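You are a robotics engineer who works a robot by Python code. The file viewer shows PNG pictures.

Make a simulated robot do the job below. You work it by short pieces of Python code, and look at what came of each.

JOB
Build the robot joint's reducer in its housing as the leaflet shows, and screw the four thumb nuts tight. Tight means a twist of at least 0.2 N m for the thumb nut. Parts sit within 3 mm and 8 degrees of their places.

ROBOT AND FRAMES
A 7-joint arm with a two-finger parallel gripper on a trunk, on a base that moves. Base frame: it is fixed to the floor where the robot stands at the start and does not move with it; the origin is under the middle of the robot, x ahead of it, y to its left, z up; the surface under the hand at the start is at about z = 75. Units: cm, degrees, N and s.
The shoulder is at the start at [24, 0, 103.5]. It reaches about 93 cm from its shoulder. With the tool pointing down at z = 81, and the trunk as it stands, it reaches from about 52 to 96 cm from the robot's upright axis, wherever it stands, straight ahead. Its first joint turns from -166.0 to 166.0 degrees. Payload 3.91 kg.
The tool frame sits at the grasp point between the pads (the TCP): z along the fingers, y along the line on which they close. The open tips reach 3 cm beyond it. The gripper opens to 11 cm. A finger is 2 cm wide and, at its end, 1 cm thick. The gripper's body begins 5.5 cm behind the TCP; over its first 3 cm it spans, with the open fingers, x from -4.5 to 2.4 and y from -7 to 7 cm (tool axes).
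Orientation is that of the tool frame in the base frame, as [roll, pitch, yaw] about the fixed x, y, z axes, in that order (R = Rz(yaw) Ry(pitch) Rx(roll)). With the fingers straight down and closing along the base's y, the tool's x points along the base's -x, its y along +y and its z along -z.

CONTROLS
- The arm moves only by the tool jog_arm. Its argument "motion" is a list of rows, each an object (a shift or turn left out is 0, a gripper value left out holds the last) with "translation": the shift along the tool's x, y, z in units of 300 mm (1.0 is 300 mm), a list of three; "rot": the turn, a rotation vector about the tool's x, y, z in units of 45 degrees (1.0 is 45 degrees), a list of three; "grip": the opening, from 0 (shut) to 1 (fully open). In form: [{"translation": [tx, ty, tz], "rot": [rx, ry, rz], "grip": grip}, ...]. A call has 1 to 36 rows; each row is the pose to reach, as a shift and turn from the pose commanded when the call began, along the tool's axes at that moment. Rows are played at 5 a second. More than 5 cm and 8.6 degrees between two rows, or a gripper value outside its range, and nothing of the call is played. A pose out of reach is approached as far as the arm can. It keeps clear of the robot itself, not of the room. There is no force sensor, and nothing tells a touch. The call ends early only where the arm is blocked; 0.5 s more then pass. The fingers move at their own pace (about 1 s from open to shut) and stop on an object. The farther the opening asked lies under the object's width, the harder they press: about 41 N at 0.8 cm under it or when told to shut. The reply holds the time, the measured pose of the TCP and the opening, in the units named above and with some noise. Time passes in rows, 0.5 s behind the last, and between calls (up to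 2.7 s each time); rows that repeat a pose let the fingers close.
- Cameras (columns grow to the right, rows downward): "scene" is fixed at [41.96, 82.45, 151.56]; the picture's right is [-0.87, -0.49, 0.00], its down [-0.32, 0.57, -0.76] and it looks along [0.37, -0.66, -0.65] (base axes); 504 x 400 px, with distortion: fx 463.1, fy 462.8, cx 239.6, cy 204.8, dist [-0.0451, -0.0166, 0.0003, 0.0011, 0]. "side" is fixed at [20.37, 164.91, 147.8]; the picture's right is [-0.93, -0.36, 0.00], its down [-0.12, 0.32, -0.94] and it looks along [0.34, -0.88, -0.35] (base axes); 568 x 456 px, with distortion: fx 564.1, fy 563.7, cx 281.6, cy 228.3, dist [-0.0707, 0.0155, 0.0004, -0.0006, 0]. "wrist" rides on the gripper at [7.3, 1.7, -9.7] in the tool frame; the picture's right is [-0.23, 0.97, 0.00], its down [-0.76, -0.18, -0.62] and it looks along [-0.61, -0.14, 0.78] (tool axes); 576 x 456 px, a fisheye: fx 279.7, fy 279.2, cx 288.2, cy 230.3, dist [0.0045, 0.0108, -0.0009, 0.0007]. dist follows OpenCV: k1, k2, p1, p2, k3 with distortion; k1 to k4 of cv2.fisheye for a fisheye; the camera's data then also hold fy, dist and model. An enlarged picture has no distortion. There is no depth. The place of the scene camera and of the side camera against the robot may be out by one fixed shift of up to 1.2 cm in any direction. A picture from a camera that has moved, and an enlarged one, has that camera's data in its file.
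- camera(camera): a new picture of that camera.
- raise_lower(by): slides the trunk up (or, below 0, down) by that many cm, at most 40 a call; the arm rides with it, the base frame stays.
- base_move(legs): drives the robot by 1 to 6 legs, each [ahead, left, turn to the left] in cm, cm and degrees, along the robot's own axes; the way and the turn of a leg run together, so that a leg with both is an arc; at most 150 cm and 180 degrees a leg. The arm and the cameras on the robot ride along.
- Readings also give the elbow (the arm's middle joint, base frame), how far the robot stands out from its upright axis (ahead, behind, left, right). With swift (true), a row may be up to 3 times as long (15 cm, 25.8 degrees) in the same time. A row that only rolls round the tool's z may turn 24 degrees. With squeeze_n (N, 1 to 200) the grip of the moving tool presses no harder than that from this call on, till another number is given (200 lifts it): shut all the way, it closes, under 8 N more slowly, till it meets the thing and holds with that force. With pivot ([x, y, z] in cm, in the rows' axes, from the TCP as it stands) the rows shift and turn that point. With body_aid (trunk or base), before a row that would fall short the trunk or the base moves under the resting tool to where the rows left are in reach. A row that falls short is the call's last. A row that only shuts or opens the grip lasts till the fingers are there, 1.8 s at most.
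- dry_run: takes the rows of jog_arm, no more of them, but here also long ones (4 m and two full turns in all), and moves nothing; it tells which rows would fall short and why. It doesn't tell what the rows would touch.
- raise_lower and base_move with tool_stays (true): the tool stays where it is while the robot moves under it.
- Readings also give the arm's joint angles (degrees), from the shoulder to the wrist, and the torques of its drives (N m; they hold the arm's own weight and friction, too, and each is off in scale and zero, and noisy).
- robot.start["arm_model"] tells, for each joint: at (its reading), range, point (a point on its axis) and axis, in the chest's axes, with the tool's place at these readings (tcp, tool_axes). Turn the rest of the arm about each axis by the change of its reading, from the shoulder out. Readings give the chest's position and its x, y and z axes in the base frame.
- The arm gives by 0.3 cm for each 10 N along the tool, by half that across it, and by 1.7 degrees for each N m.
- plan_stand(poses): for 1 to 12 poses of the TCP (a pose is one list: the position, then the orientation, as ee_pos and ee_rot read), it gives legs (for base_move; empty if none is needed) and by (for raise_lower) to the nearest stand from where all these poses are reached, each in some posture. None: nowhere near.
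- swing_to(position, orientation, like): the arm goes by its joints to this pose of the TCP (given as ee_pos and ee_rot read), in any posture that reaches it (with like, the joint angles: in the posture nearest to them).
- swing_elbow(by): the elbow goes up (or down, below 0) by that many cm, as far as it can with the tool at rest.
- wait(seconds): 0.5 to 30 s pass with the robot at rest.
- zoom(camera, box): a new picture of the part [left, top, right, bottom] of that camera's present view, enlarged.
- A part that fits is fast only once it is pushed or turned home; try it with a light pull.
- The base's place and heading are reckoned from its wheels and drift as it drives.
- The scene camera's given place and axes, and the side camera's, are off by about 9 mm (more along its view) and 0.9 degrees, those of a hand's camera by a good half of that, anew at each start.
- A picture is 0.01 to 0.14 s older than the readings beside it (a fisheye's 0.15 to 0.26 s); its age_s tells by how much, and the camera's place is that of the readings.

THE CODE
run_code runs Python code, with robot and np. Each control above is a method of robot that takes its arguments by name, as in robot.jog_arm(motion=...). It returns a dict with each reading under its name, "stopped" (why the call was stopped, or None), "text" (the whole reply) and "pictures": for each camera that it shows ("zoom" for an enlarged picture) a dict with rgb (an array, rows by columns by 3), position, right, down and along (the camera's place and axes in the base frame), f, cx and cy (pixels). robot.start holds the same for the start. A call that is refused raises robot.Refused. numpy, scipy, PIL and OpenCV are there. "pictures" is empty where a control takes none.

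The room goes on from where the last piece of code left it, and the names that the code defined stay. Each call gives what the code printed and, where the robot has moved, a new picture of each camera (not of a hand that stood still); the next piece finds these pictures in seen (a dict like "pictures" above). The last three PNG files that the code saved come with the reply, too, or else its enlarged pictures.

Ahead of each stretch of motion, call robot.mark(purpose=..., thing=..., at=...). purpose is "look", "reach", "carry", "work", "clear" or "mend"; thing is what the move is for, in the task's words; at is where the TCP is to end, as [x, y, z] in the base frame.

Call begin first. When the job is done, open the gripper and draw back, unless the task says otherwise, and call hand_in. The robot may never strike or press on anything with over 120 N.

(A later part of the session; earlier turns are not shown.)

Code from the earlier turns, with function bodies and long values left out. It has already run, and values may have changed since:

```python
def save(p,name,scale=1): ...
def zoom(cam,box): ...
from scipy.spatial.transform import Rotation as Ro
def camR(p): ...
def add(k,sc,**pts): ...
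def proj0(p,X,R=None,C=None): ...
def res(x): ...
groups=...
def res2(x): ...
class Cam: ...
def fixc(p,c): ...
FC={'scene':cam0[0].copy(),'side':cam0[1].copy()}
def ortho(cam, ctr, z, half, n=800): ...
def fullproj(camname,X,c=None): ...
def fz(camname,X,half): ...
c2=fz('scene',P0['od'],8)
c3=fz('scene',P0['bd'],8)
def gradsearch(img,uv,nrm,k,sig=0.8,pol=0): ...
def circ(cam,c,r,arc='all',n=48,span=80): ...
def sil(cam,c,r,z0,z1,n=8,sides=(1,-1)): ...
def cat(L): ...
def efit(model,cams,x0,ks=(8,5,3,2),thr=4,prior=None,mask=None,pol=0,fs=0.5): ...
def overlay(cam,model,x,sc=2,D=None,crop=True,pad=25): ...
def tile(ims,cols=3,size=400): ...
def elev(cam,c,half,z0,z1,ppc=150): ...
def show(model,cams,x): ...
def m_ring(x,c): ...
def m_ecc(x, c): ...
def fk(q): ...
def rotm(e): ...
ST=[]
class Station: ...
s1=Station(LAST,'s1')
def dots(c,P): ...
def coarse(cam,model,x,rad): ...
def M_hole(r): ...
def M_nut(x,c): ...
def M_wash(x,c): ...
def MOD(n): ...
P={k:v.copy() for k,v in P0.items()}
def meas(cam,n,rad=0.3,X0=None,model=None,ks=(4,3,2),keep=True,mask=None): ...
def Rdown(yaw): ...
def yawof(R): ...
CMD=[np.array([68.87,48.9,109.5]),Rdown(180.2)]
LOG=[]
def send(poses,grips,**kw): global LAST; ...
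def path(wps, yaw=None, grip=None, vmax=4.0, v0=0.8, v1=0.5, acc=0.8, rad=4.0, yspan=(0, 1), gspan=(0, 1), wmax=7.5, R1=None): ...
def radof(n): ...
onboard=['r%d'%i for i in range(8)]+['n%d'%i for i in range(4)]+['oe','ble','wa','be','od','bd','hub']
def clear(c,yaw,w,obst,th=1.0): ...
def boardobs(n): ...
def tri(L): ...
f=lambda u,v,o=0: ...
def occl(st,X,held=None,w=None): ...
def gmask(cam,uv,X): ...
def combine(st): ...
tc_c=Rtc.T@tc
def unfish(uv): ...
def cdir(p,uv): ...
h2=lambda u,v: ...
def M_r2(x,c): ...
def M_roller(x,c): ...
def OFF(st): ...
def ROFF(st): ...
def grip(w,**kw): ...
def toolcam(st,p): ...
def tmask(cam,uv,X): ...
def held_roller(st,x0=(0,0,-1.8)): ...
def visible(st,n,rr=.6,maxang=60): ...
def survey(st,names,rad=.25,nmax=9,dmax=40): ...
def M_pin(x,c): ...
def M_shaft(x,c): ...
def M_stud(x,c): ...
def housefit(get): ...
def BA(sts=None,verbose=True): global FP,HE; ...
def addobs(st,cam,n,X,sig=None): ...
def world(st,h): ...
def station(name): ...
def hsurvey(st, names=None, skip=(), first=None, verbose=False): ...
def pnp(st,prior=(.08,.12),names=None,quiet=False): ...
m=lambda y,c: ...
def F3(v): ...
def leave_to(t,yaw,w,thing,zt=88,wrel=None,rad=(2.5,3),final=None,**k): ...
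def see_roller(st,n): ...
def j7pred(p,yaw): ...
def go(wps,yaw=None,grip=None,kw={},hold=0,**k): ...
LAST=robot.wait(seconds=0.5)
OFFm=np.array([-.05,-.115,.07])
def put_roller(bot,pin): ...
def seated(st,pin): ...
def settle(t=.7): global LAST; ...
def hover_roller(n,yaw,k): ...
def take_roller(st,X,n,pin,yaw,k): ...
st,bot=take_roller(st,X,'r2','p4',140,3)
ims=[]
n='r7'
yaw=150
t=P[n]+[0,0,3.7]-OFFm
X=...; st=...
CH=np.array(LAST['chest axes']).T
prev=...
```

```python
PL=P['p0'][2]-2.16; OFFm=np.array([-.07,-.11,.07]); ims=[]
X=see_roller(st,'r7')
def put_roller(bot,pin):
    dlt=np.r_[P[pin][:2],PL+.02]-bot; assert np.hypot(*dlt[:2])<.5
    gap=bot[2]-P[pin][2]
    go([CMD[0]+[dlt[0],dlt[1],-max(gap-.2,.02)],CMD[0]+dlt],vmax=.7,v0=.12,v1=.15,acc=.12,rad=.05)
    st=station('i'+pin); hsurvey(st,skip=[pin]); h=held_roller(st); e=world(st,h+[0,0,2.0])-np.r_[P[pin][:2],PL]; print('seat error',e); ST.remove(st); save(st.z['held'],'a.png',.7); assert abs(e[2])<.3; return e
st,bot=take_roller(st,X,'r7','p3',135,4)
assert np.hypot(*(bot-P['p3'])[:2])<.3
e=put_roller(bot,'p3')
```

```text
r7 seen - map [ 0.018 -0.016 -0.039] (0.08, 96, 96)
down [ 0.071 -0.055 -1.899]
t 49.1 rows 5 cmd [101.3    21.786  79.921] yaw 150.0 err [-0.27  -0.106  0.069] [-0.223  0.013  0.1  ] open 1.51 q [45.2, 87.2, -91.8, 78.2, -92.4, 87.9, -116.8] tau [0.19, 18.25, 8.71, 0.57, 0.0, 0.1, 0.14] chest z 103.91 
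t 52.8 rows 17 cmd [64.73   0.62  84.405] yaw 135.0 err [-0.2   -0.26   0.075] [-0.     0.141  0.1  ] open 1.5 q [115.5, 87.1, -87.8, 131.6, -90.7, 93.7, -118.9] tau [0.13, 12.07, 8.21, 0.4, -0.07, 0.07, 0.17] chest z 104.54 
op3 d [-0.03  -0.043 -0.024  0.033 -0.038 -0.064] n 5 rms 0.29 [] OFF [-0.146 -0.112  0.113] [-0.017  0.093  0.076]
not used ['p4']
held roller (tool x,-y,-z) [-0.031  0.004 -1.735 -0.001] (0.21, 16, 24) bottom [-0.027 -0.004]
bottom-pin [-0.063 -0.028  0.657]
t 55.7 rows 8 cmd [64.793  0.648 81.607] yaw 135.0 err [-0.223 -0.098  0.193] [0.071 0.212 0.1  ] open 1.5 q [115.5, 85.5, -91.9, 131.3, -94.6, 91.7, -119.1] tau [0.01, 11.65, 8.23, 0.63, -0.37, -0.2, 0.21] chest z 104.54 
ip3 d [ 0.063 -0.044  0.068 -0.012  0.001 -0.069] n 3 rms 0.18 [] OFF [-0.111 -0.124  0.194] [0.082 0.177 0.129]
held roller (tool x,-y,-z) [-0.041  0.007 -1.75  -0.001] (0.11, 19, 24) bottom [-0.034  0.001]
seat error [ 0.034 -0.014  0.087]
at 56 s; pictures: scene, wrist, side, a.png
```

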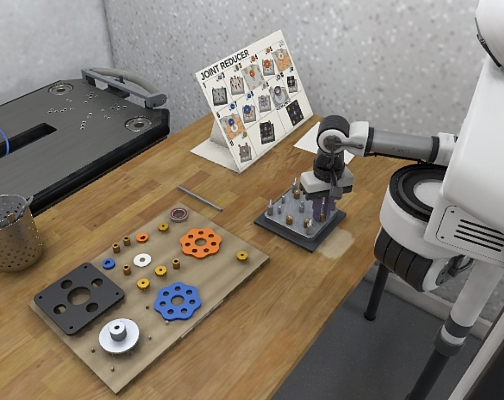

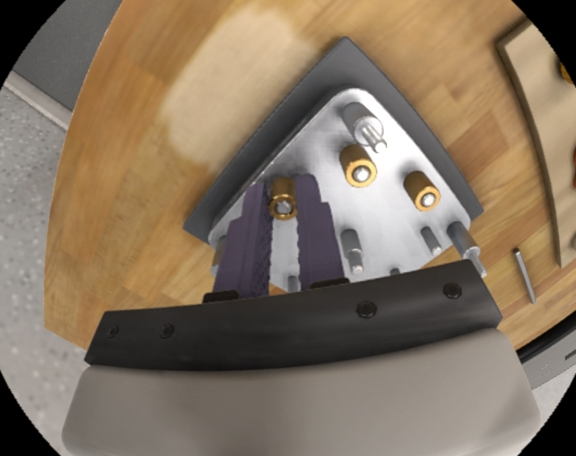

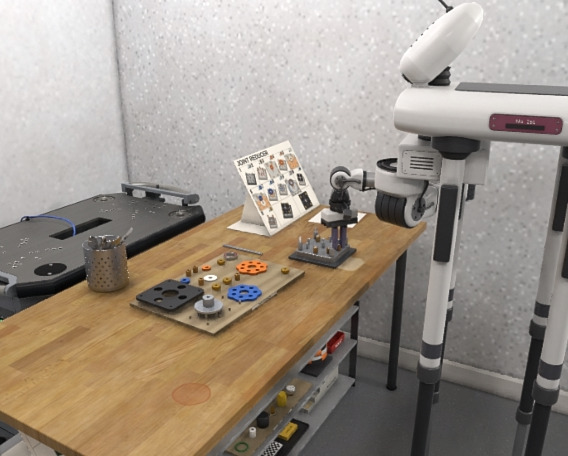

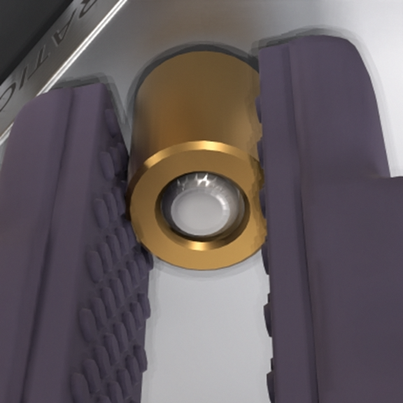

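```python
ROLLED={'p0','p5','p4','p3'}
_MOD=MOD
def MOD(n): return M_shaft if n in ROLLED else _MOD(n)
def roller(n,yp,pin,yq,k):
    global ims
    ims=[]; st,X=hover_roller(n,yp,k); survey(st,[o for o in onboard if o!='be']+['c0','c1','c3'],nmax=7); X=see_roller(st,n)
    st,bot=take_roller(st,X,n,pin,yq,k)
    assert np.hypot(*(bot-P[pin])[:2])<.3 and len(st.obs)>=3
    put_roller(bot,pin); ROLLED.add(pin); return st
st=roller('r3',62,'p2',50,5)
c=st.cam(st.z['sh']); save(ortho(c,P['sh'],P['sh'][2]-1.24,1,600),'b.png')
```

```text
clear 1.7792362497753325 j7 -4.99243210740255
t 56.5 rows 1 cmd [64.793  0.648 81.607] yaw 135.0 err [-0.213 -0.108  0.193] [0.071 0.212 0.1  ] open 2.71 q [115.5, 85.5, -91.9, 131.3, -94.6, 91.7, -119.1] tau [0.38, 11.69, 7.86, 1.15, -0.05, 0.12, 0.15] chest z 104.54 
t 60.7 rows 19 cmd [87.569 29.088 81.822] yaw 62.0 err [-0.189 -0.118  0.258] [0.047 0.088 0.2  ] open 2.71 q [54.6, 92.3, -93.0, 111.8, -88.9, 86.3, -5.0] tau [0.73, 13.36, 8.68, 0.41, -0.13, 0.0, 0.13] chest z 103.54 
r3 seen - map [-0.013 -0.142 -0.038] (0.1, 70, 96)
hr3 d [-0.01   0.114 -0.014  0.051  0.021 -0.036] n 7 rms 0.97 [] OFF [-0.156 -0.081  0.15 ] [0.082 0.094 0.193]
hr3 d [-0.01   0.114 -0.014  0.043  0.013 -0.036] n 7 rms 0.90 [] OFF [-0.156 -0.08   0.15 ] [0.074 0.086 0.194]
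r3 seen - map [-0.029 -0.027 -0.063] (0.09, 71, 96)
down [ 0.058 -0.057 -1.9  ]
t 63.3 rows 5 cmd [87.627 29.031 79.922] yaw 62.0 err [-0.147 -0.121  0.128] [ 0.095  0.176 -0.4  ] open 1.48 q [54.5, 91.0, -95.0, 111.4, -90.8, 84.9, -4.7] tau [0.24, 14.12, 8.92, 0.46, -0.01, 0.12, 0.14] chest z 103.54 
t 67.0 rows 16 cmd [65.734 -3.474 84.405] yaw 50.0 err [-0.124 -0.126  0.025] [0.064 0.077 0.1  ] open 1.48 q [114.7, 91.4, -87.3, 124.4, -87.3, 91.5, -40.1] tau [0.25, 12.31, 8.37, -0.14, -0.03, 0.14, 0.09] chest z 102.89 
op2 d [ 0.004  0.044  0.022 -0.021  0.01  -0.087] n 9 rms 0.17 [] OFF [-0.158 -0.117  0.065] [0.059 0.059 0.039]
held roller (tool x,-y,-z) [ 0.009  0.003 -1.885 -0.001] (0.14, 18, 24) bottom [ 0.013 -0.   ]
bottom-pin [-0.088  0.006  0.459]
t 69.8 rows 8 cmd [65.822 -3.479 81.805] yaw 50.0 err [-0.082 -0.241  0.155] [0.064 0.077 0.1  ] open 1.48 q [114.5, 89.8, -90.6, 124.3, -90.4, 89.7, -40.1] tau [0.09, 12.25, 8.41, 0.5, -0.07, 0.1, 0.14] chest z 102.89 
ip2 d [-0.048  0.     0.061 -0.029 -0.017 -0.084] n 8 rms 0.17 [] OFF [-0.122 -0.125  0.205] [0.053 0.059 0.048]
held roller (tool x,-y,-z) [ 0.006  0.004 -1.888 -0.001] (0.12, 18, 24) bottom [0.011 0.001]
seat error [ 0.033 -0.01   0.158]
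at 70 s; pictures: scene, wrist, side, a.png, b.png
```

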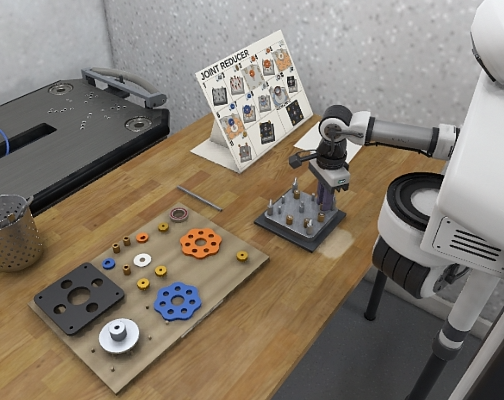

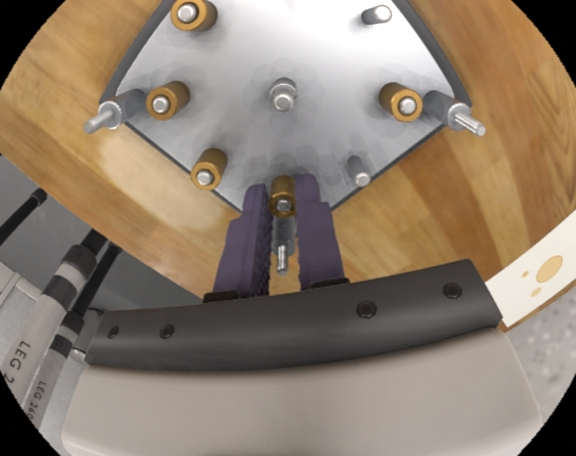

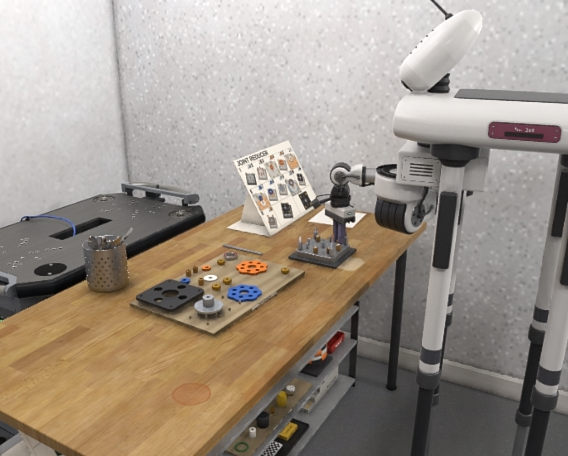

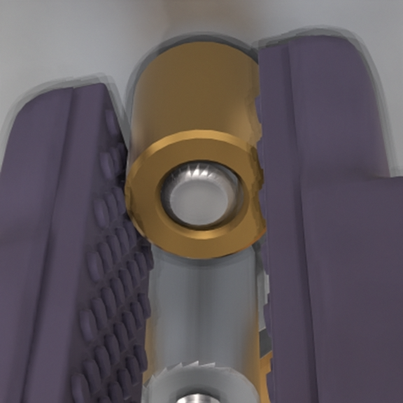

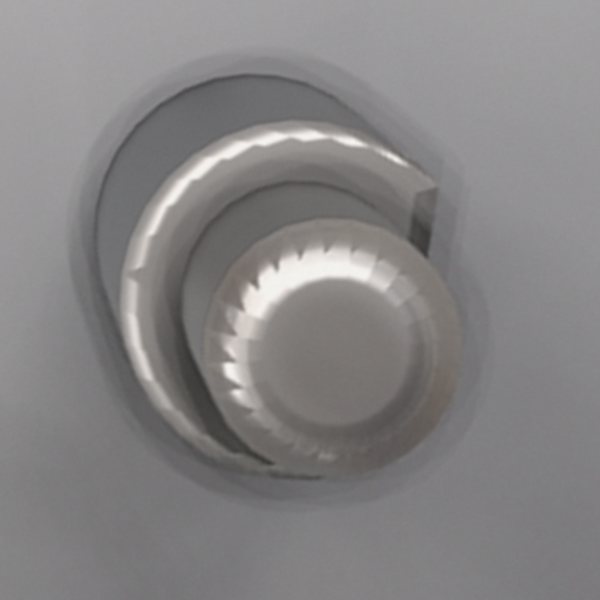

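```python
OFFm=np.array([-.11,-.11,.08])
print(np.array([clear(P['r6'],y,2.7,boardobs('r6')) for y in (40,50,60,70,80,90)]))
st=roller('r6',60,'p6',50,6)
```

```text
[0.6   0.893 1.143 1.258 1.008 0.694]
clear 1.1428490886531288 j7 -20.619923880793912
t 70.6 rows 1 cmd [65.822 -3.479 81.805] yaw 50.0 err [-0.072 -0.241  0.155] [0.064 0.077 0.1  ] open 2.73 q [114.5, 89.8, -90.6, 124.3, -90.5, 89.7, -40.1] tau [0.05, 12.47, 8.35, 0.55, -0.02, 0.12, 0.13] chest z 102.89 
t 74.7 rows 19 cmd [101.894  28.82   81.811] yaw 60.0 err [-0.124 -0.16   0.069] [-0.123  0.187 -0.   ] open 2.73 q [38.1, 91.8, -93.4, 77.4, -87.4, 87.2, -20.5] tau [0.7, 18.79, 8.94, 0.4, -0.14, 0.02, 0.18] chest z 103.07 
r6 seen - map [-0.009  0.006 -0.012] (0.09, 77, 96)
hr6 d [-0.005 -0.017 -0.028 -0.103  0.04  -0.077] n 6 rms 0.89 [] OFF [-0.131 -0.143  0.029] [-0.122  0.157 -0.102]
hr6 d [-0.007 -0.017 -0.029 -0.095  0.05  -0.069] n 7 rms 1.31 [('ble', np.float64(3.8))] OFF [-0.133 -0.144  0.028] [-0.114  0.168 -0.094]
r6 seen - map [-0.015 -0.013 -0.03 ] (0.09, 75, 96)
down [ 0.008  0.021 -1.9  ]
t 77.6 rows 5 cmd [101.902  28.841  79.911] yaw 60.0 err [ 0.038 -0.211 -0.031] [-0.123  0.187 -0.   ] open 1.46 q [37.9, 90.4, -94.6, 77.2, -88.5, 85.7, -20.5] tau [0.3, 18.34, 8.63, 0.34, -0.03, 0.12, 0.12] chest z 103.07 
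t 81.1 rows 16 cmd [74.653  3.044 84.395] yaw 50.0 err [-0.223 -0.204  0.075] [-0.153  0.128  0.2  ] open 1.45 q [97.6, 92.3, -88.2, 121.1, -87.2, 90.5, -26.5] tau [0.66, 12.84, 8.96, -0.02, -0.1, 0.0, 0.17] chest z 103.18 
op6 d [-0.013  0.064  0.031  0.013 -0.049 -0.049] n 7 rms 0.22 [] OFF [-0.158 -0.1    0.137] [-0.09   0.055  0.196]
held roller (tool x,-y,-z) [ 0.003  0.003 -1.726 -0.   ] (0.16, 17, 24) bottom [0.011 0.001]
bottom-pin [-0.052  0.008  0.681]
t 84.0 rows 8 cmd [74.705  3.036 81.574] yaw 50.0 err [-0.105 -0.146  0.236] [-0.153  0.128  0.2  ] open 1.45 q [97.4, 90.5, -91.8, 121.0, -90.6, 88.4, -26.5] tau [0.22, 12.52, 8.15, 0.26, -0.06, -0.02, 0.12] chest z 103.18 
ip6 d [-0.023  0.037  0.003  0.03   0.034 -0.08 ] n 4 rms 0.21 [] OFF [-0.121 -0.091  0.197] [-0.093  0.13   0.203]
held roller (tool x,-y,-z) [-0.009  0.007 -1.737  0.004] (0.31, 11, 24) bottom [-0.017  0.038]
seat error [0.021 0.002 0.069]
at 84 s; pictures: scene, wrist, side, a.png
```

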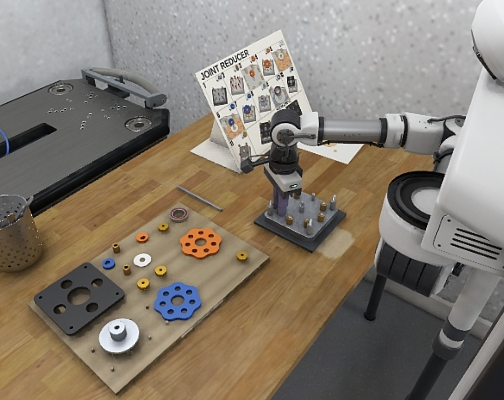

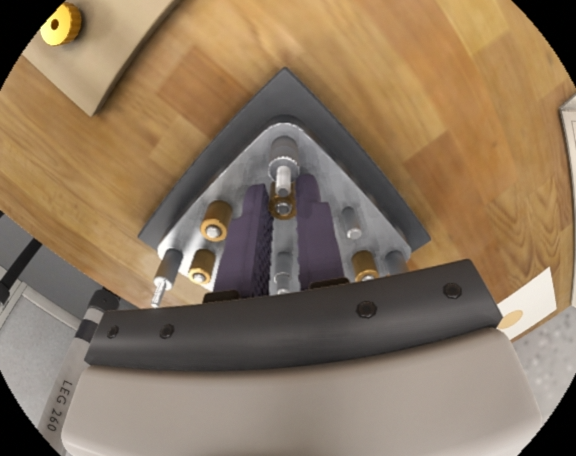

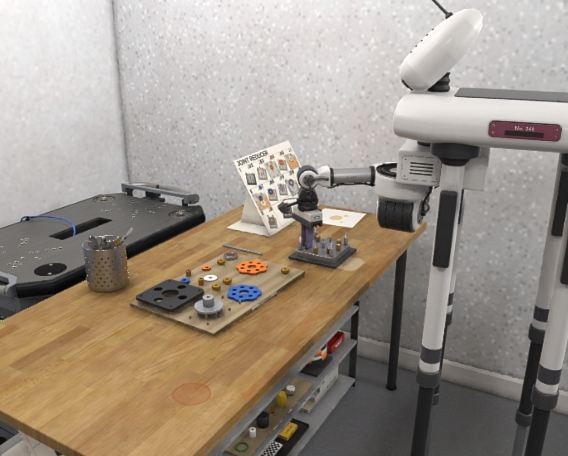

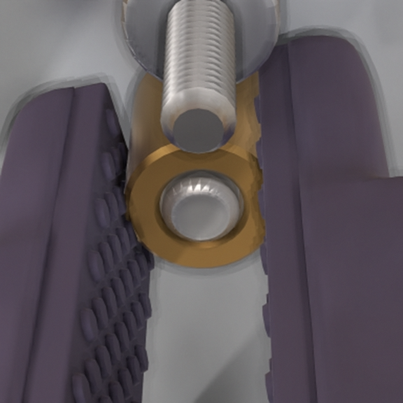

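```python
print(np.array([clear(P['r5'],y,2.7,boardobs('r5')) for y in (40,50,60,70,80,90)]))
st=roller('r5',65,'p7',65,7)
```

```text
[0.528 0.61  0.846 1.19  1.582 1.878]
clear 1.0080465038490676 j7 -23.89976928094552
t 84.8 rows 1 cmd [74.705  3.036 81.574] yaw 50.0 err [-0.185 -0.006  0.036] [-0.23   0.193  0.1  ] open 2.68 q [97.4, 90.4, -91.9, 121.0, -90.7, 88.3, -26.2] tau [0.1, 12.9, 8.59, 0.61, -0.05, 0.1, 0.16] chest z 103.17 
t 88.6 rows 17 cmd [102.513  31.814  81.811] yaw 65.0 err [-0.033 -0.114  0.229] [-0.133 -0.048 -0.2  ] open 2.68 q [34.1, 92.4, -93.2, 75.3, -87.1, 87.6, -23.5] tau [0.54, 18.62, 8.63, -0.12, -0.1, 0.01, 0.1] chest z 102.69 
r5 seen - map [ 0.02  -0.104  0.021] (0.09, 87, 96)
hr5 d [-0.026  0.091 -0.043 -0.144 -0.01  -0.118] n 7 rms 1.16 [] OFF [-0.065 -0.089  0.142] [-0.278 -0.122 -0.252]
hr5 d [-0.025  0.094 -0.041 -0.154 -0.007 -0.114] n 7 rms 1.15 [('ble', np.float64(3.0))] OFF [-0.064 -0.087  0.144] [-0.288 -0.119 -0.248]
r5 seen - map [-0.012 -0.023 -0.039] (0.06, 86, 96)
down [-0.058 -0.047 -1.9  ]
t 91.3 rows 5 cmd [102.456  31.767  79.911] yaw 65.0 err [-0.086 -0.167  0.169] [-0.042 -0.091 -0.2  ] open 1.48 q [34.3, 91.0, -94.4, 75.6, -88.2, 86.1, -23.4] tau [0.18, 17.86, 7.97, -0.18, 0.02, 0.14, 0.13] chest z 102.7 
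t 95.2 rows 17 cmd [75.657 -1.05  84.395] yaw 65.0 err [-0.177 -0.04   0.155] [-0.042 -0.091 -0.2  ] open 1.47 q [97.7, 92.5, -87.8, 114.5, -87.0, 91.0, -47.7] tau [0.36, 13.6, 8.56, 0.32, -0.08, 0.05, 0.21] chest z 102.67 
op7 d [ 0.014  0.007 -0.    -0.057  0.014 -0.064] n 8 rms 0.25 [] OFF [-0.068 -0.042  0.096] [-0.152 -0.113 -0.265]
held roller (tool x,-y,-z) [ 0.108  0.006 -1.893 -0.001] (0.11, 19, 24) bottom [0.121 0.003]
bottom-pin [0.091 0.158 0.473]
t 98.0 rows 8 cmd [75.566 -1.208 81.782] yaw 65.0 err [-0.086  0.018  0.138] [-0.133 -0.048 -0.2  ] open 1.47 q [97.9, 90.8, -90.7, 114.5, -89.8, 89.0, -47.9] tau [0.42, 13.79, 8.77, 0.2, -0.09, 0.06, 0.14] chest z 102.66 
ip7 d [-0.002 -0.036  0.029 -0.01   0.007 -0.075] n 7 rms 0.26 [] OFF [-0.071 -0.084  0.156] [-0.158 -0.071 -0.264]
held roller (tool x,-y,-z) [ 0.084  0.011 -1.926 -0.   ] (0.1, 19, 24) bottom [0.109 0.009]
seat error [-0.021 -0.062  0.048]
at 98 s; pictures: scene, wrist, side, a.png
```

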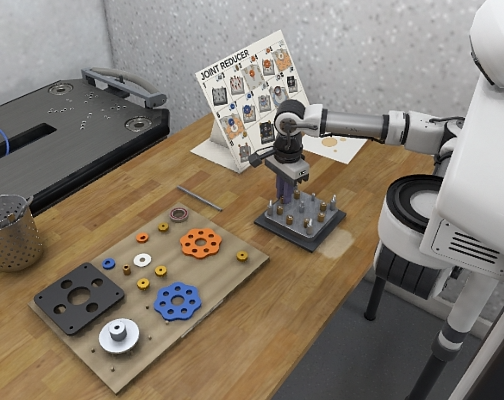

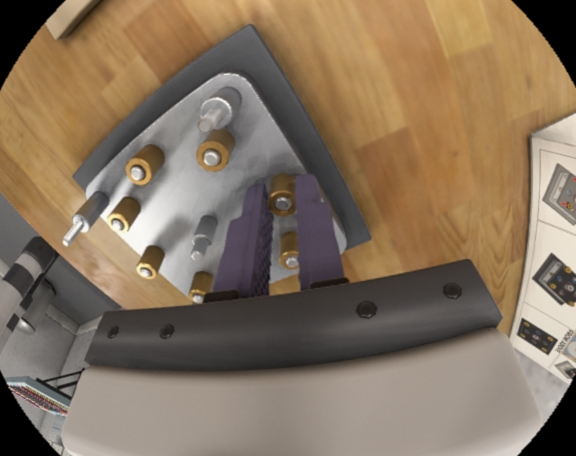

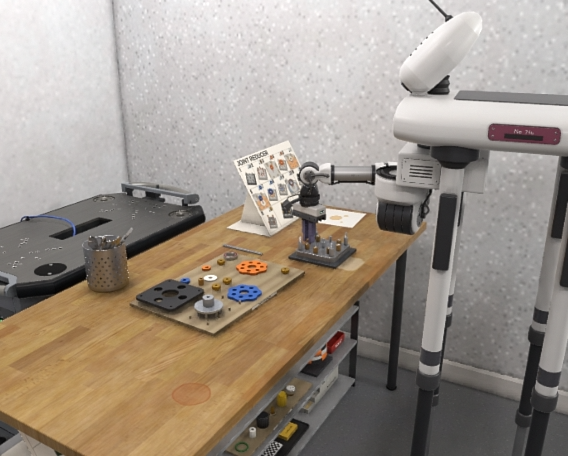

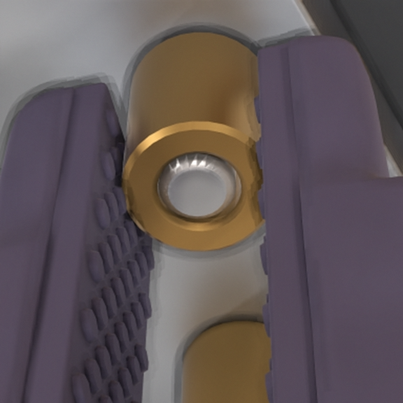

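```python
print(np.array([clear(P['r4'],y,2.7,boardobs('r4')) for y in (40,50,60,70,80,90)]))
st=roller('r4',68,'p1',75,8)
```

```text
[0.509 0.884 1.249 1.193 1.279 1.392]
clear 1.194240646855285 j7 -14.163169742294016
t 98.8 rows 1 cmd [75.566 -1.208 81.782] yaw 65.0 err [-0.086  0.018  0.138] [-0.133 -0.048 -0.2  ] open 2.69 q [97.9, 90.8, -90.7, 114.5, -89.8, 89.0, -47.9] tau [0.23, 13.84, 9.2, 0.28, 0.0, 0.12, 0.15] chest z 102.66 
t 102.6 rows 17 cmd [96.037 35.88  81.811] yaw 68.0 err [-0.037 -0.06   0.049] [-0.093  0.038 -0.1  ] open 2.69 q [37.7, 90.6, -92.7, 91.5, -89.4, 87.4, -13.9] tau [0.65, 17.2, 9.34, 0.77, -0.03, 0.1, 0.19] chest z 103.7 
r4 seen - map [ 0.046 -0.039  0.014] (0.07, 75, 96)
hr4 d [-0.05   0.008 -0.064 -0.103  0.094 -0.086] n 6 rms 1.44 [('oe', np.float64(4.2))] OFF [-0.096 -0.165  0.019] [-0.133  0.033 -0.216]
hr4 d [-0.06   0.006 -0.071 -0.095  0.098 -0.107] n 7 rms 1.35 [('ble', np.float64(4.0))] OFF [-0.105 -0.168  0.012] [-0.124  0.037 -0.237]
r4 seen - map [-0.017 -0.033 -0.047] (0.06, 75, 96)
down [-0.022  0.024 -1.9  ]
t 105.4 rows 5 cmd [96.015 35.904 79.911] yaw 68.0 err [-0.215 -0.264  0.079] [-0.093  0.038 -0.1  ] open 1.52 q [37.7, 89.4, -94.1, 91.5, -90.7, 86.0, -13.8] tau [0.44, 16.56, 9.13, 0.41, -0.04, 0.08, 0.19] chest z 103.69 
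t 109.7 rows 19 cmd [69.378 -5.658 84.395] yaw 75.0 err [-0.178 -0.042  0.245] [0.148 0.168 0.2  ] open 1.51 q [108.8, 91.4, -86.8, 116.6, -87.1, 92.4, -67.1] tau [0.53, 13.3, 8.91, 0.22, -0.1, 0.02, 0.2] chest z 102.24 
op1 d [-0.045 -0.075 -0.1   -0.066  0.012 -0.025] n 8 rms 0.21 [] OFF [-0.21  -0.069  0.078] [0.112 0.179 0.146]
not used ['p7']
held roller (tool x,-y,-z) [ 0.021  0.007 -1.783 -0.002] (0.13, 19, 24) bottom [0.03  0.005]
bottom-pin [-0.113  0.071  0.565]
t 112.5 rows 8 cmd [69.492 -5.729 81.689] yaw 75.0 err [-0.312 -0.181  0.061] [0.2   0.361 0.1  ] open 1.52 q [108.5, 89.8, -89.9, 116.4, -90.0, 90.6, -67.1] tau [-0.26, 12.83, 9.17, 0.55, -0.18, -0.59, 0.17] chest z 102.23 
ip1 d [ 0.052 -0.024  0.151 -0.01   0.098 -0.025] n 9 rms 0.27 [] OFF [-0.179 -0.097  0.246] [0.189 0.445 0.153]
held roller (tool x,-y,-z) [ 0.02   0.006 -1.778 -0.002] (0.06, 19, 24) bottom [0.032 0.015]
seat error [ 0.014 -0.024  0.193]
at 113 s; pictures: scene, wrist, side, a.png
```

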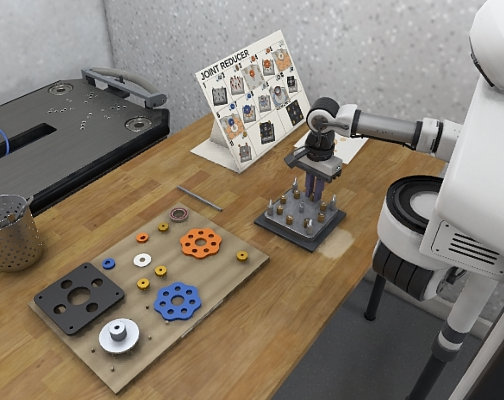

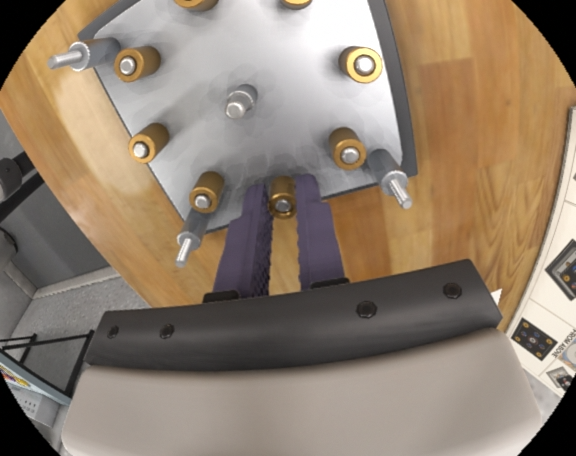

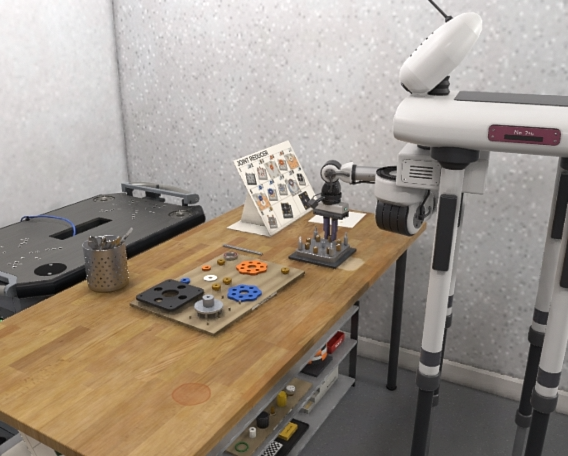

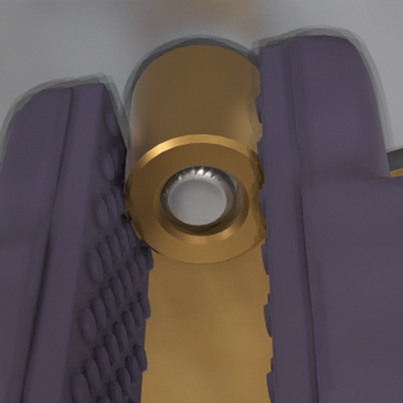

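```python
groups.append(['oe','ble'])
BA()
print({k:P[k] for k in ['oe','ble','od','bd','wa','n0','hub','c0']})
SN={s_.name:s_ for s_ in ST}
def M_ecc(x,c,sg,par=None):
    # x: bore centre x,y, top z, flat normal angle (deg); par: ro,rb,flat,e
    ro,rb,fl,e=par if par is not None else ECC
    fa=np.radians(x[3]); b=np.array(x[:3]); nf=np.array([np.cos(fa),np.sin(fa),0]); tf=np.array([-nf[1],nf[0],0])
    a=fa+np.radians(np.linspace(58,302,36)); N=np.stack([np.cos(a),np.sin(a),0*a],-1); X=b+rb*N; T=np.stack([-N[:,1],N[:,0],0*a],-1)
    t=np.linspace(-.36,.36,20)[:,None]
    return cat([circ(c,b+sg*e*nf,ro,n=64),(X,T,N),(b+nf*fl+t*tf,np.tile(tf,(20,1)),np.tile(nf,(20,1)))])
ECC=np.array([1.39,.635,.43,.3]); EP={}; ims=[]
for n,sg,fa in(('oe',1,-20),('ble',-1,13)):
    cams=[s_.cam(s_.z[n]) for s_ in ST if n in s_.z and s_.name[0]=='h']; print([c.st.name for c in cams])
    x0=np.r_[P[n]-sg*.3*np.array([np.cos(np.radians(fa)),np.sin(np.radians(fa)),0]),fa,ECC]
    m=lambda x,c:M_ecc(x,c,sg,x[4:]); x=efit(m,cams,x0,ks=(8,5,3,2),mask=gmask); print(n,x,efit.q); EP[n]=x
    for c in cams[:3]: ims.append(overlay(c,m,x))
save(tile(ims,3,450),'a.png')
```

```text
HE [ 0.19  -0.183 -0.368  0.028  0.116  0.118] sd [0.014 0.018 0.035 0.039 0.047 0.047] FP [0.976 0.081 2.981] house [70.111-0.326j 36.267+0.j     5.503+0.j     7.921+0.j   ] z pin,stud,shaft,roller 80.131 82.47 81.132 78.204
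tool res [0.2 0.7 0.4 0.3 1.4 2.2 0.9 0.1 1.4 0.9 0.2 1.  0.9]
scene n 43 rms 0.69 []
side n 43 rms 0.47 []
('s1', array([-0.18 , -0.364,  0.003, -0.19 , -0.055, -0.023])) n 20 rms 0.45 []
('s2', array([-0.099, -0.013,  0.051, -0.008, -0.002,  0.046]), array([-0.141, -0.191,  0.05 ]), array([ 0.158,  0.144, -0.022])) n 8 rms 0.38 []
('s4', array([0.057, 0.021, 0.053, 0.053, 0.017, 0.009]), array([ 0.016, -0.052,  0.321]), array([-0.02 ,  0.019,  0.011])) n 10 rms 0.18 []
('s6', array([ 0.027,  0.023, -0.097,  0.018, -0.008, -0.004]), array([-0.01 , -0.104, -0.002]), array([-0.   ,  0.002, -0.011])) n 9 rms 0.21 []
('o3p5', array([-0.032,  0.072, -0.047,  0.005, -0.015,  0.009]), array([-0.076, -0.114,  0.092]), array([ 0.077,  0.092, -0.105])) n 9 rms 0.22 []
('hr2', array([ 0.059,  0.013,  0.081,  0.041, -0.004, -0.032]), array([-0.166, -0.041,  0.072]), array([ 0.062, -0.109, -0.101])) n 6 rms 0.30 []
('op4', array([ 0.024, -0.066, -0.001,  0.019, -0.014,  0.04 ]), array([-0.007, -0.145,  0.085]), array([-0.1  , -0.139,  0.042])) n 7 rms 0.19 []
('hr7', array([ 0.033, -0.051,  0.031, -0.052,  0.059,  0.005]), array([-0.137, -0.101,  0.088]), array([-0.194,  0.119,  0.129])) n 7 rms 0.40 []
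('op3', array([-0.018, -0.036, -0.015,  0.011, -0.018, -0.029]), array([-0.133, -0.106,  0.122]), array([-0.039,  0.112,  0.112])) n 5 rms 0.22 []
('hr3', array([ 0.005,  0.087,  0.017,  0.033, -0.025,  0.002]), array([-0.141, -0.108,  0.181]), array([0.064, 0.047, 0.231])) n 7 rms 0.40 []
('op2', array([ 0.018,  0.045,  0.03 ,  0.001, -0.005, -0.05 ]), array([-0.144, -0.116,  0.073]), array([0.081, 0.044, 0.077])) n 9 rms 0.15 []
('hr6', array([ 0.017, -0.06 , -0.007, -0.01 , -0.018,  0.036]), array([-0.109, -0.186,  0.05 ]), array([-0.029,  0.099,  0.011])) n 7 rms 0.42 []
('op6', array([-0.002,  0.059,  0.034,  0.01 , -0.028, -0.019]), array([-0.148, -0.105,  0.14 ]), array([-0.094,  0.076,  0.226])) n 7 rms 0.18 []
('hr5', array([ 0.001,  0.052, -0.015, -0.034, -0.012, -0.056]), array([-0.037, -0.128,  0.17 ]), array([-0.167, -0.125, -0.189])) n 7 rms 0.39 []
('op7', array([ 0.022,  0.005,  0.008, -0.036,  0.009, -0.031]), array([-0.06 , -0.044,  0.104]), array([-0.131, -0.118, -0.231])) n 8 rms 0.18 []
('hr4', array([-0.045, -0.027, -0.041, -0.009,  0.055, -0.028]), array([-0.09 , -0.2  ,  0.042]), array([-0.038, -0.005, -0.158])) n 7 rms 0.44 []
('op1', array([-0.034, -0.071, -0.091, -0.037,  0.006,  0.012]), array([-0.199, -0.065,  0.088]), array([0.141, 0.173, 0.183])) n 8 rms 0.18 []
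{'oe': array([99.721, 25.588, 77.004]), 'ble': array([101.106,  35.944,  77.004]), 'od': array([86.679, 20.234, 77.009]), 'bd': array([81.63 , 36.96 , 77.008]), 'wa': array([95.333, 31.171, 76.579]), 'n0': array([75.885, 19.746, 77.709]), 'hub': array([85.721, 50.108, 80.993]), 'c0': array([92.986, 42.229, 77.912])}
['hr7', 'hr3', 'hr6', 'hr5', 'hr4']
oe [ 99.445  25.689  77.006 -19.936   1.395   0.635   0.438   0.299] (0.23, 540, 600)
['hr7', 'hr6', 'hr5', 'hr4']
ble [101.395  36.004  77.003  13.063   1.397   0.636   0.438   0.299] (0.12, 477, 480)
at 113 s; pictures: a.png
```

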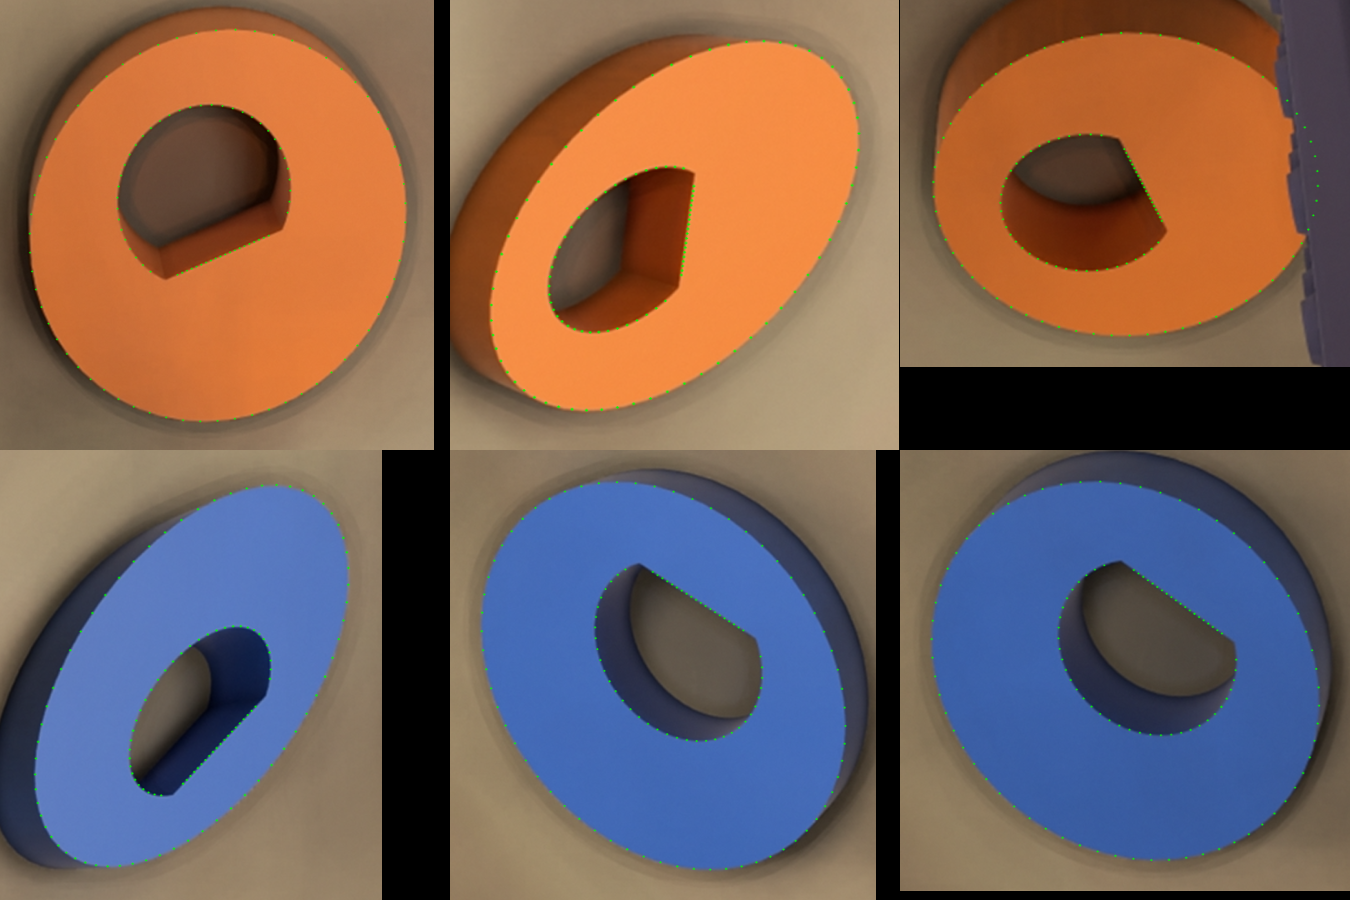

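```python
ECC=np.array([1.396,.6355,.438,.299])
def cyc(t,Rp,off,e=.3,N=8):
    # disc outline, valley on the +x axis; returns points and outward normals
    z=Rp*np.exp(1j*t)-e*np.exp(1j*N*t); dz=1j*Rp*np.exp(1j*t)-1j*e*N*np.exp(1j*N*t); n=-1j*dz/abs(dz); return z-off*n,n
DISC=np.array([5.5,.88,1.425,3.08,.65])
def M_disc(x,c,blue,par=None,parts='och',n=140):
    # x: centre x,y, top z, angle of a hole (deg)
    Rp,off,rc,Rh,rh=par if par is not None else DISC; L=[]; u=np.exp(1j*np.radians(x[3]))
    if 'o' in parts:
        z,nn=cyc(np.linspace(0,2*np.pi,n,endpoint=False),Rp,off); uu=u*(-1 if blue else 1); z=z*uu; nn=nn*uu; o=0*z.real
        L.append((np.stack([x[0]+z.real,x[1]+z.imag,o+x[2]],-1),np.stack([-nn.imag,nn.real,o],-1),np.stack([nn.real,nn.imag,o],-1)))
    if 'c' in parts: L.append(circ(c,x[:3],rc))
    if 'h' in parts:
        for k in range(7):
            q=Rh*u*np.exp(2j*np.pi*k/7); L.append(circ(c,[x[0]+q.real,x[1]+q.imag,x[2]],rh,n=24))
    return cat(L)
DP={}; ims=[]
for n,blue,a0,cs in(('od',0,-7.3,[fixc(c2.p,FC['scene'])]),('bd',1,-4.2,[fixc(c3.p,FC['scene']),s1.cam(s1.z['bd'])])):
    m=lambda x,c:M_disc(x,c,blue,x[4:]); x=efit(m,cs,np.r_[P[n],a0,DISC],ks=(8,5,3,2),prior=[1,1,.001,10,1,1,1,1,1]); print(n,x,efit.q); DP[n]=x
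    for c in cs: ims.append(overlay(c,m,x))
save(tile(ims,3,520),'a.png')
```

```text
od [86.674 20.201 77.009 -7.124  5.5    0.862  1.423  3.098  0.651] (0.04, 356, 356)
bd [81.61  36.979 77.078 -4.331  5.495  0.863  1.421  3.093  0.649] (0.27, 712, 712)
at 113 s; pictures: a.png
```

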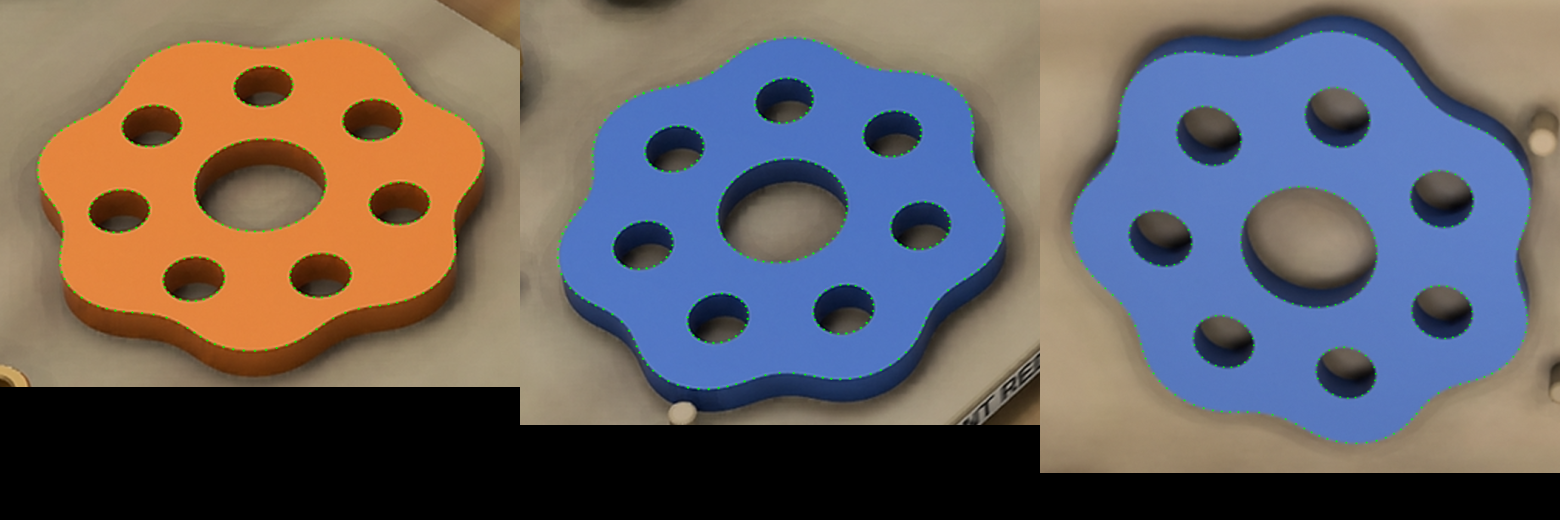

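```python
DISC=np.array([5.5,.862,1.423,3.098,.65])
zo,_=cyc(np.linspace(0,2*np.pi,4000,endpoint=False),5.5,.862)
rol=5.5*np.exp(1j*np.radians(45*np.arange(8)))-.3; post=7.92*np.exp(1j*np.radians(45+90*np.arange(4)))-.3
def gripinfo(al,dl,op=.3):
    u=np.exp(-1j*np.radians(al)); z=zo*u-1j*dl; sel=abs(z.imag)<=1; out=[]
    for sg in(1,-1):
        zz=z[sel&(z.real*sg>0)]; i=np.argmax(zz.real*sg); e1=zz[np.argmax(zz.imag)].real*sg; e2=zz[np.argmin(zz.imag)].real*sg
        out.append((zz[i].real*sg,zz[i].imag,e1-e2))
    cl=[]
    for sg,o in zip((1,-1),out):
        m=9
        for q,r_ in[(q,.8) for q in rol]+[(q,.7) for q in post]:
            q=q*u-1j*dl; du=max(o[0]-q.real*sg,q.real*sg-o[0]-1-op,0); dv=max(abs(q.imag)-1,0); m=min(m,np.hypot(du,dv)-r_)
        cl.append(m)
    return np.round(out,2).tolist(),np.round(cl,2)
for al in(21,22,22.5,23,24,25,25.7):
    for dl in(0,.12,.24): print(al,dl,*gripinfo(al,dl))
for al in(66,67.5,69,71):
    for dl in(.15,.3,.45): print(al,dl,*gripinfo(al,dl))
```

```text
21 0 [[4.93, 0.27, 0.37], [4.71, 0.99, 0.32]] [0.07 0.28]
21 0.12 [[4.93, 0.15, 0.21], [4.72, 1.0, 0.36]] [0.19 0.16]
21 0.24 [[4.93, 0.03, 0.04], [4.72, 0.94, 0.38]] [0.31 0.04]
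22 0 [[4.93, 0.22, 0.3], [4.68, 1.0, 0.26]] [0.15 0.24]
22 0.12 [[4.93, 0.1, 0.13], [4.7, 1.0, 0.3]] [0.27 0.25]
22 0.24 [[4.93, -0.02, -0.04], [4.7, 0.99, 0.33]] [0.23 0.13]
22.5 0 [[4.93, 0.18, 0.26], [4.67, 1.0, 0.23]] [0.2  0.19]
22.5 0.12 [[4.93, 0.06, 0.09], [4.68, 1.0, 0.27]] [0.31 0.3 ]
22.5 0.24 [[4.93, -0.06, -0.09], [4.69, 0.99, 0.31]] [0.19 0.18]
23 0 [[4.93, 0.15, 0.22], [4.65, 1.0, 0.19]] [0.24 0.14]
23 0.12 [[4.93, 0.03, 0.05], [4.67, 0.99, 0.24]] [0.26 0.26]
23 0.24 [[4.93, -0.09, -0.13], [4.68, 1.0, 0.28]] [0.14 0.23]
24 0 [[4.94, 0.1, 0.14], [4.62, 1.0, 0.12]] [0.3  0.05]
24 0.12 [[4.94, -0.02, -0.03], [4.64, 1.0, 0.18]] [0.18 0.17]
24 0.24 [[4.94, -0.14, -0.21], [4.65, 1.0, 0.22]] [0.06 0.29]
25 0 [[4.94, 0.04, 0.06], [4.59, 1.0, 0.05]] [ 0.21 -0.05]
25 0.12 [[4.94, -0.08, -0.12], [4.61, 1.0, 0.11]] [0.09 0.07]
25 0.24 [[4.94, -0.2, -0.29], [4.62, 0.99, 0.16]] [-0.03  0.19]
25.7 0 [[4.94, 0.0, 0.0], [4.56, 0.99, 0.0]] [ 0.15 -0.11]
25.7 0.12 [[4.94, -0.12, -0.18], [4.59, 1.0, 0.06]] [0.03 0.01]
25.7 0.24 [[4.94, -0.24, -0.35], [4.6, 1.0, 0.11]] [-0.09  0.13]
66 0.15 [[4.88, 0.48, 0.51], [4.83, 0.67, 0.55]] [0.05 0.3 ]
66 0.3 [[4.88, 0.33, 0.38], [4.83, 0.52, 0.47]] [0.2  0.15]
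66 0.45 [[4.88, 0.18, 0.22], [4.83, 0.37, 0.37]] [ 0.26 -0.  ]
67.5 0.15 [[4.89, 0.4, 0.46], [4.81, 0.76, 0.53]] [0.18 0.18]
67.5 0.3 [[4.89, 0.25, 0.31], [4.81, 0.61, 0.48]] [0.28 0.28]
67.5 0.45 [[4.89, 0.1, 0.12], [4.81, 0.46, 0.4]] [0.13 0.13]
69 0.15 [[4.9, 0.31, 0.39], [4.79, 0.84, 0.5]] [0.3  0.04]
69 0.3 [[4.9, 0.16, 0.21], [4.79, 0.69, 0.47]] [0.15 0.19]
69 0.45 [[4.9, 0.01, 0.01], [4.79, 0.54, 0.42]] [0.   0.27]
71 0.15 [[4.92, 0.2, 0.27], [4.75, 0.95, 0.43]] [ 0.12 -0.14]
71 0.3 [[4.92, 0.05, 0.07], [4.75, 0.8, 0.43]] [-0.03  0.01]
71 0.45 [[4.92, -0.1, -0.15], [4.75, 0.65, 0.41]] [-0.18  0.16]
at 113 s; pictures: none, as the robot has not moved
```

```python
HC,HA=housefit(lambda n:P[n])[:2]; HC=np.array([HC.real,HC.imag]); FLAT=HA-135; PL=P['p0'][2]-2.16; BZ=76.204; OFFm=np.array([-.11,-.11,.09]); print(HC,FLAT,PL)
ims=[]; yaw=115; print(clear(P['oe'],yaw,3.9,boardobs('oe')),j7pred(P['oe'],yaw))
t=P['oe']+[0,0,3.7]-OFFm
leave_to(t,yaw,3.9,('roller 8','orange eccentric'),wrel=2.7,final=t-[0,0,1.3]); settle(.5)
st=station('hoe'); survey(st,[o for o in onboard if o not in('be','oe')]+['c0','c1'],nmax=6)
def see_ecc(st,n,sg):
    c=st.zoom(P[n],2.1,n); m=lambda x,c:M_ecc(x,c,sg); x=coarse(c,m,EP[n][:4],.3); x=efit(m,[c],x,ks=(5,3,2),mask=gmask); print(n,x,x-EP[n][:4],efit.q); ims.append(overlay(c,m,x)); return x
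x=see_ecc(st,'oe',1); save(tile(ims,4,300),'a.png')
hs=fz('scene',[*HC,79],10); save(hs.img,'b.png',1.6)
```

```text
[70.111 -0.326] -98.73329663960092 77.97066347850905
1.5734770227832438 -75.83217373985974
t 113.4 rows 1 cmd [69.492 -5.729 81.689] yaw 75.0 err [-0.212 -0.101  0.181] [-0.019  0.316  0.2  ] open 2.73 q [108.4, 89.8, -89.9, 116.3, -90.0, 90.5, -67.1] tau [0.7, 13.39, 8.78, 0.71, 0.01, 0.07, 0.18] chest z 102.23 
t 117.4 rows 18 cmd [99.831 25.698 80.614] yaw 115.0 err [-0.231 -0.138  0.086] [ 0.091  0.042 -0.   ] open 3.87 q [44.0, 90.4, -92.2, 83.3, -89.3, 87.8, -75.6] tau [0.03, 17.46, 8.71, 0.27, -0.02, 0.1, 0.13] chest z 102.4 
hoe d [0.035 0.026 0.09  0.008 0.034 0.099] n 3 rms 0.19 [] OFF [-0.159 -0.07   0.13 ] [0.139 0.081 0.087]
hoe d [ 0.034  0.024  0.086 -0.017  0.053  0.073] n 3 rms 0.20 [] OFF [-0.16  -0.072  0.126] [0.113 0.1   0.061]
oe [ 99.438  25.682  76.982 -20.035] [-0.007 -0.007 -0.024 -0.099] (0.09, 118, 120)
at 118 s; pictures: scene, wrist, side, a.png, b.png
```

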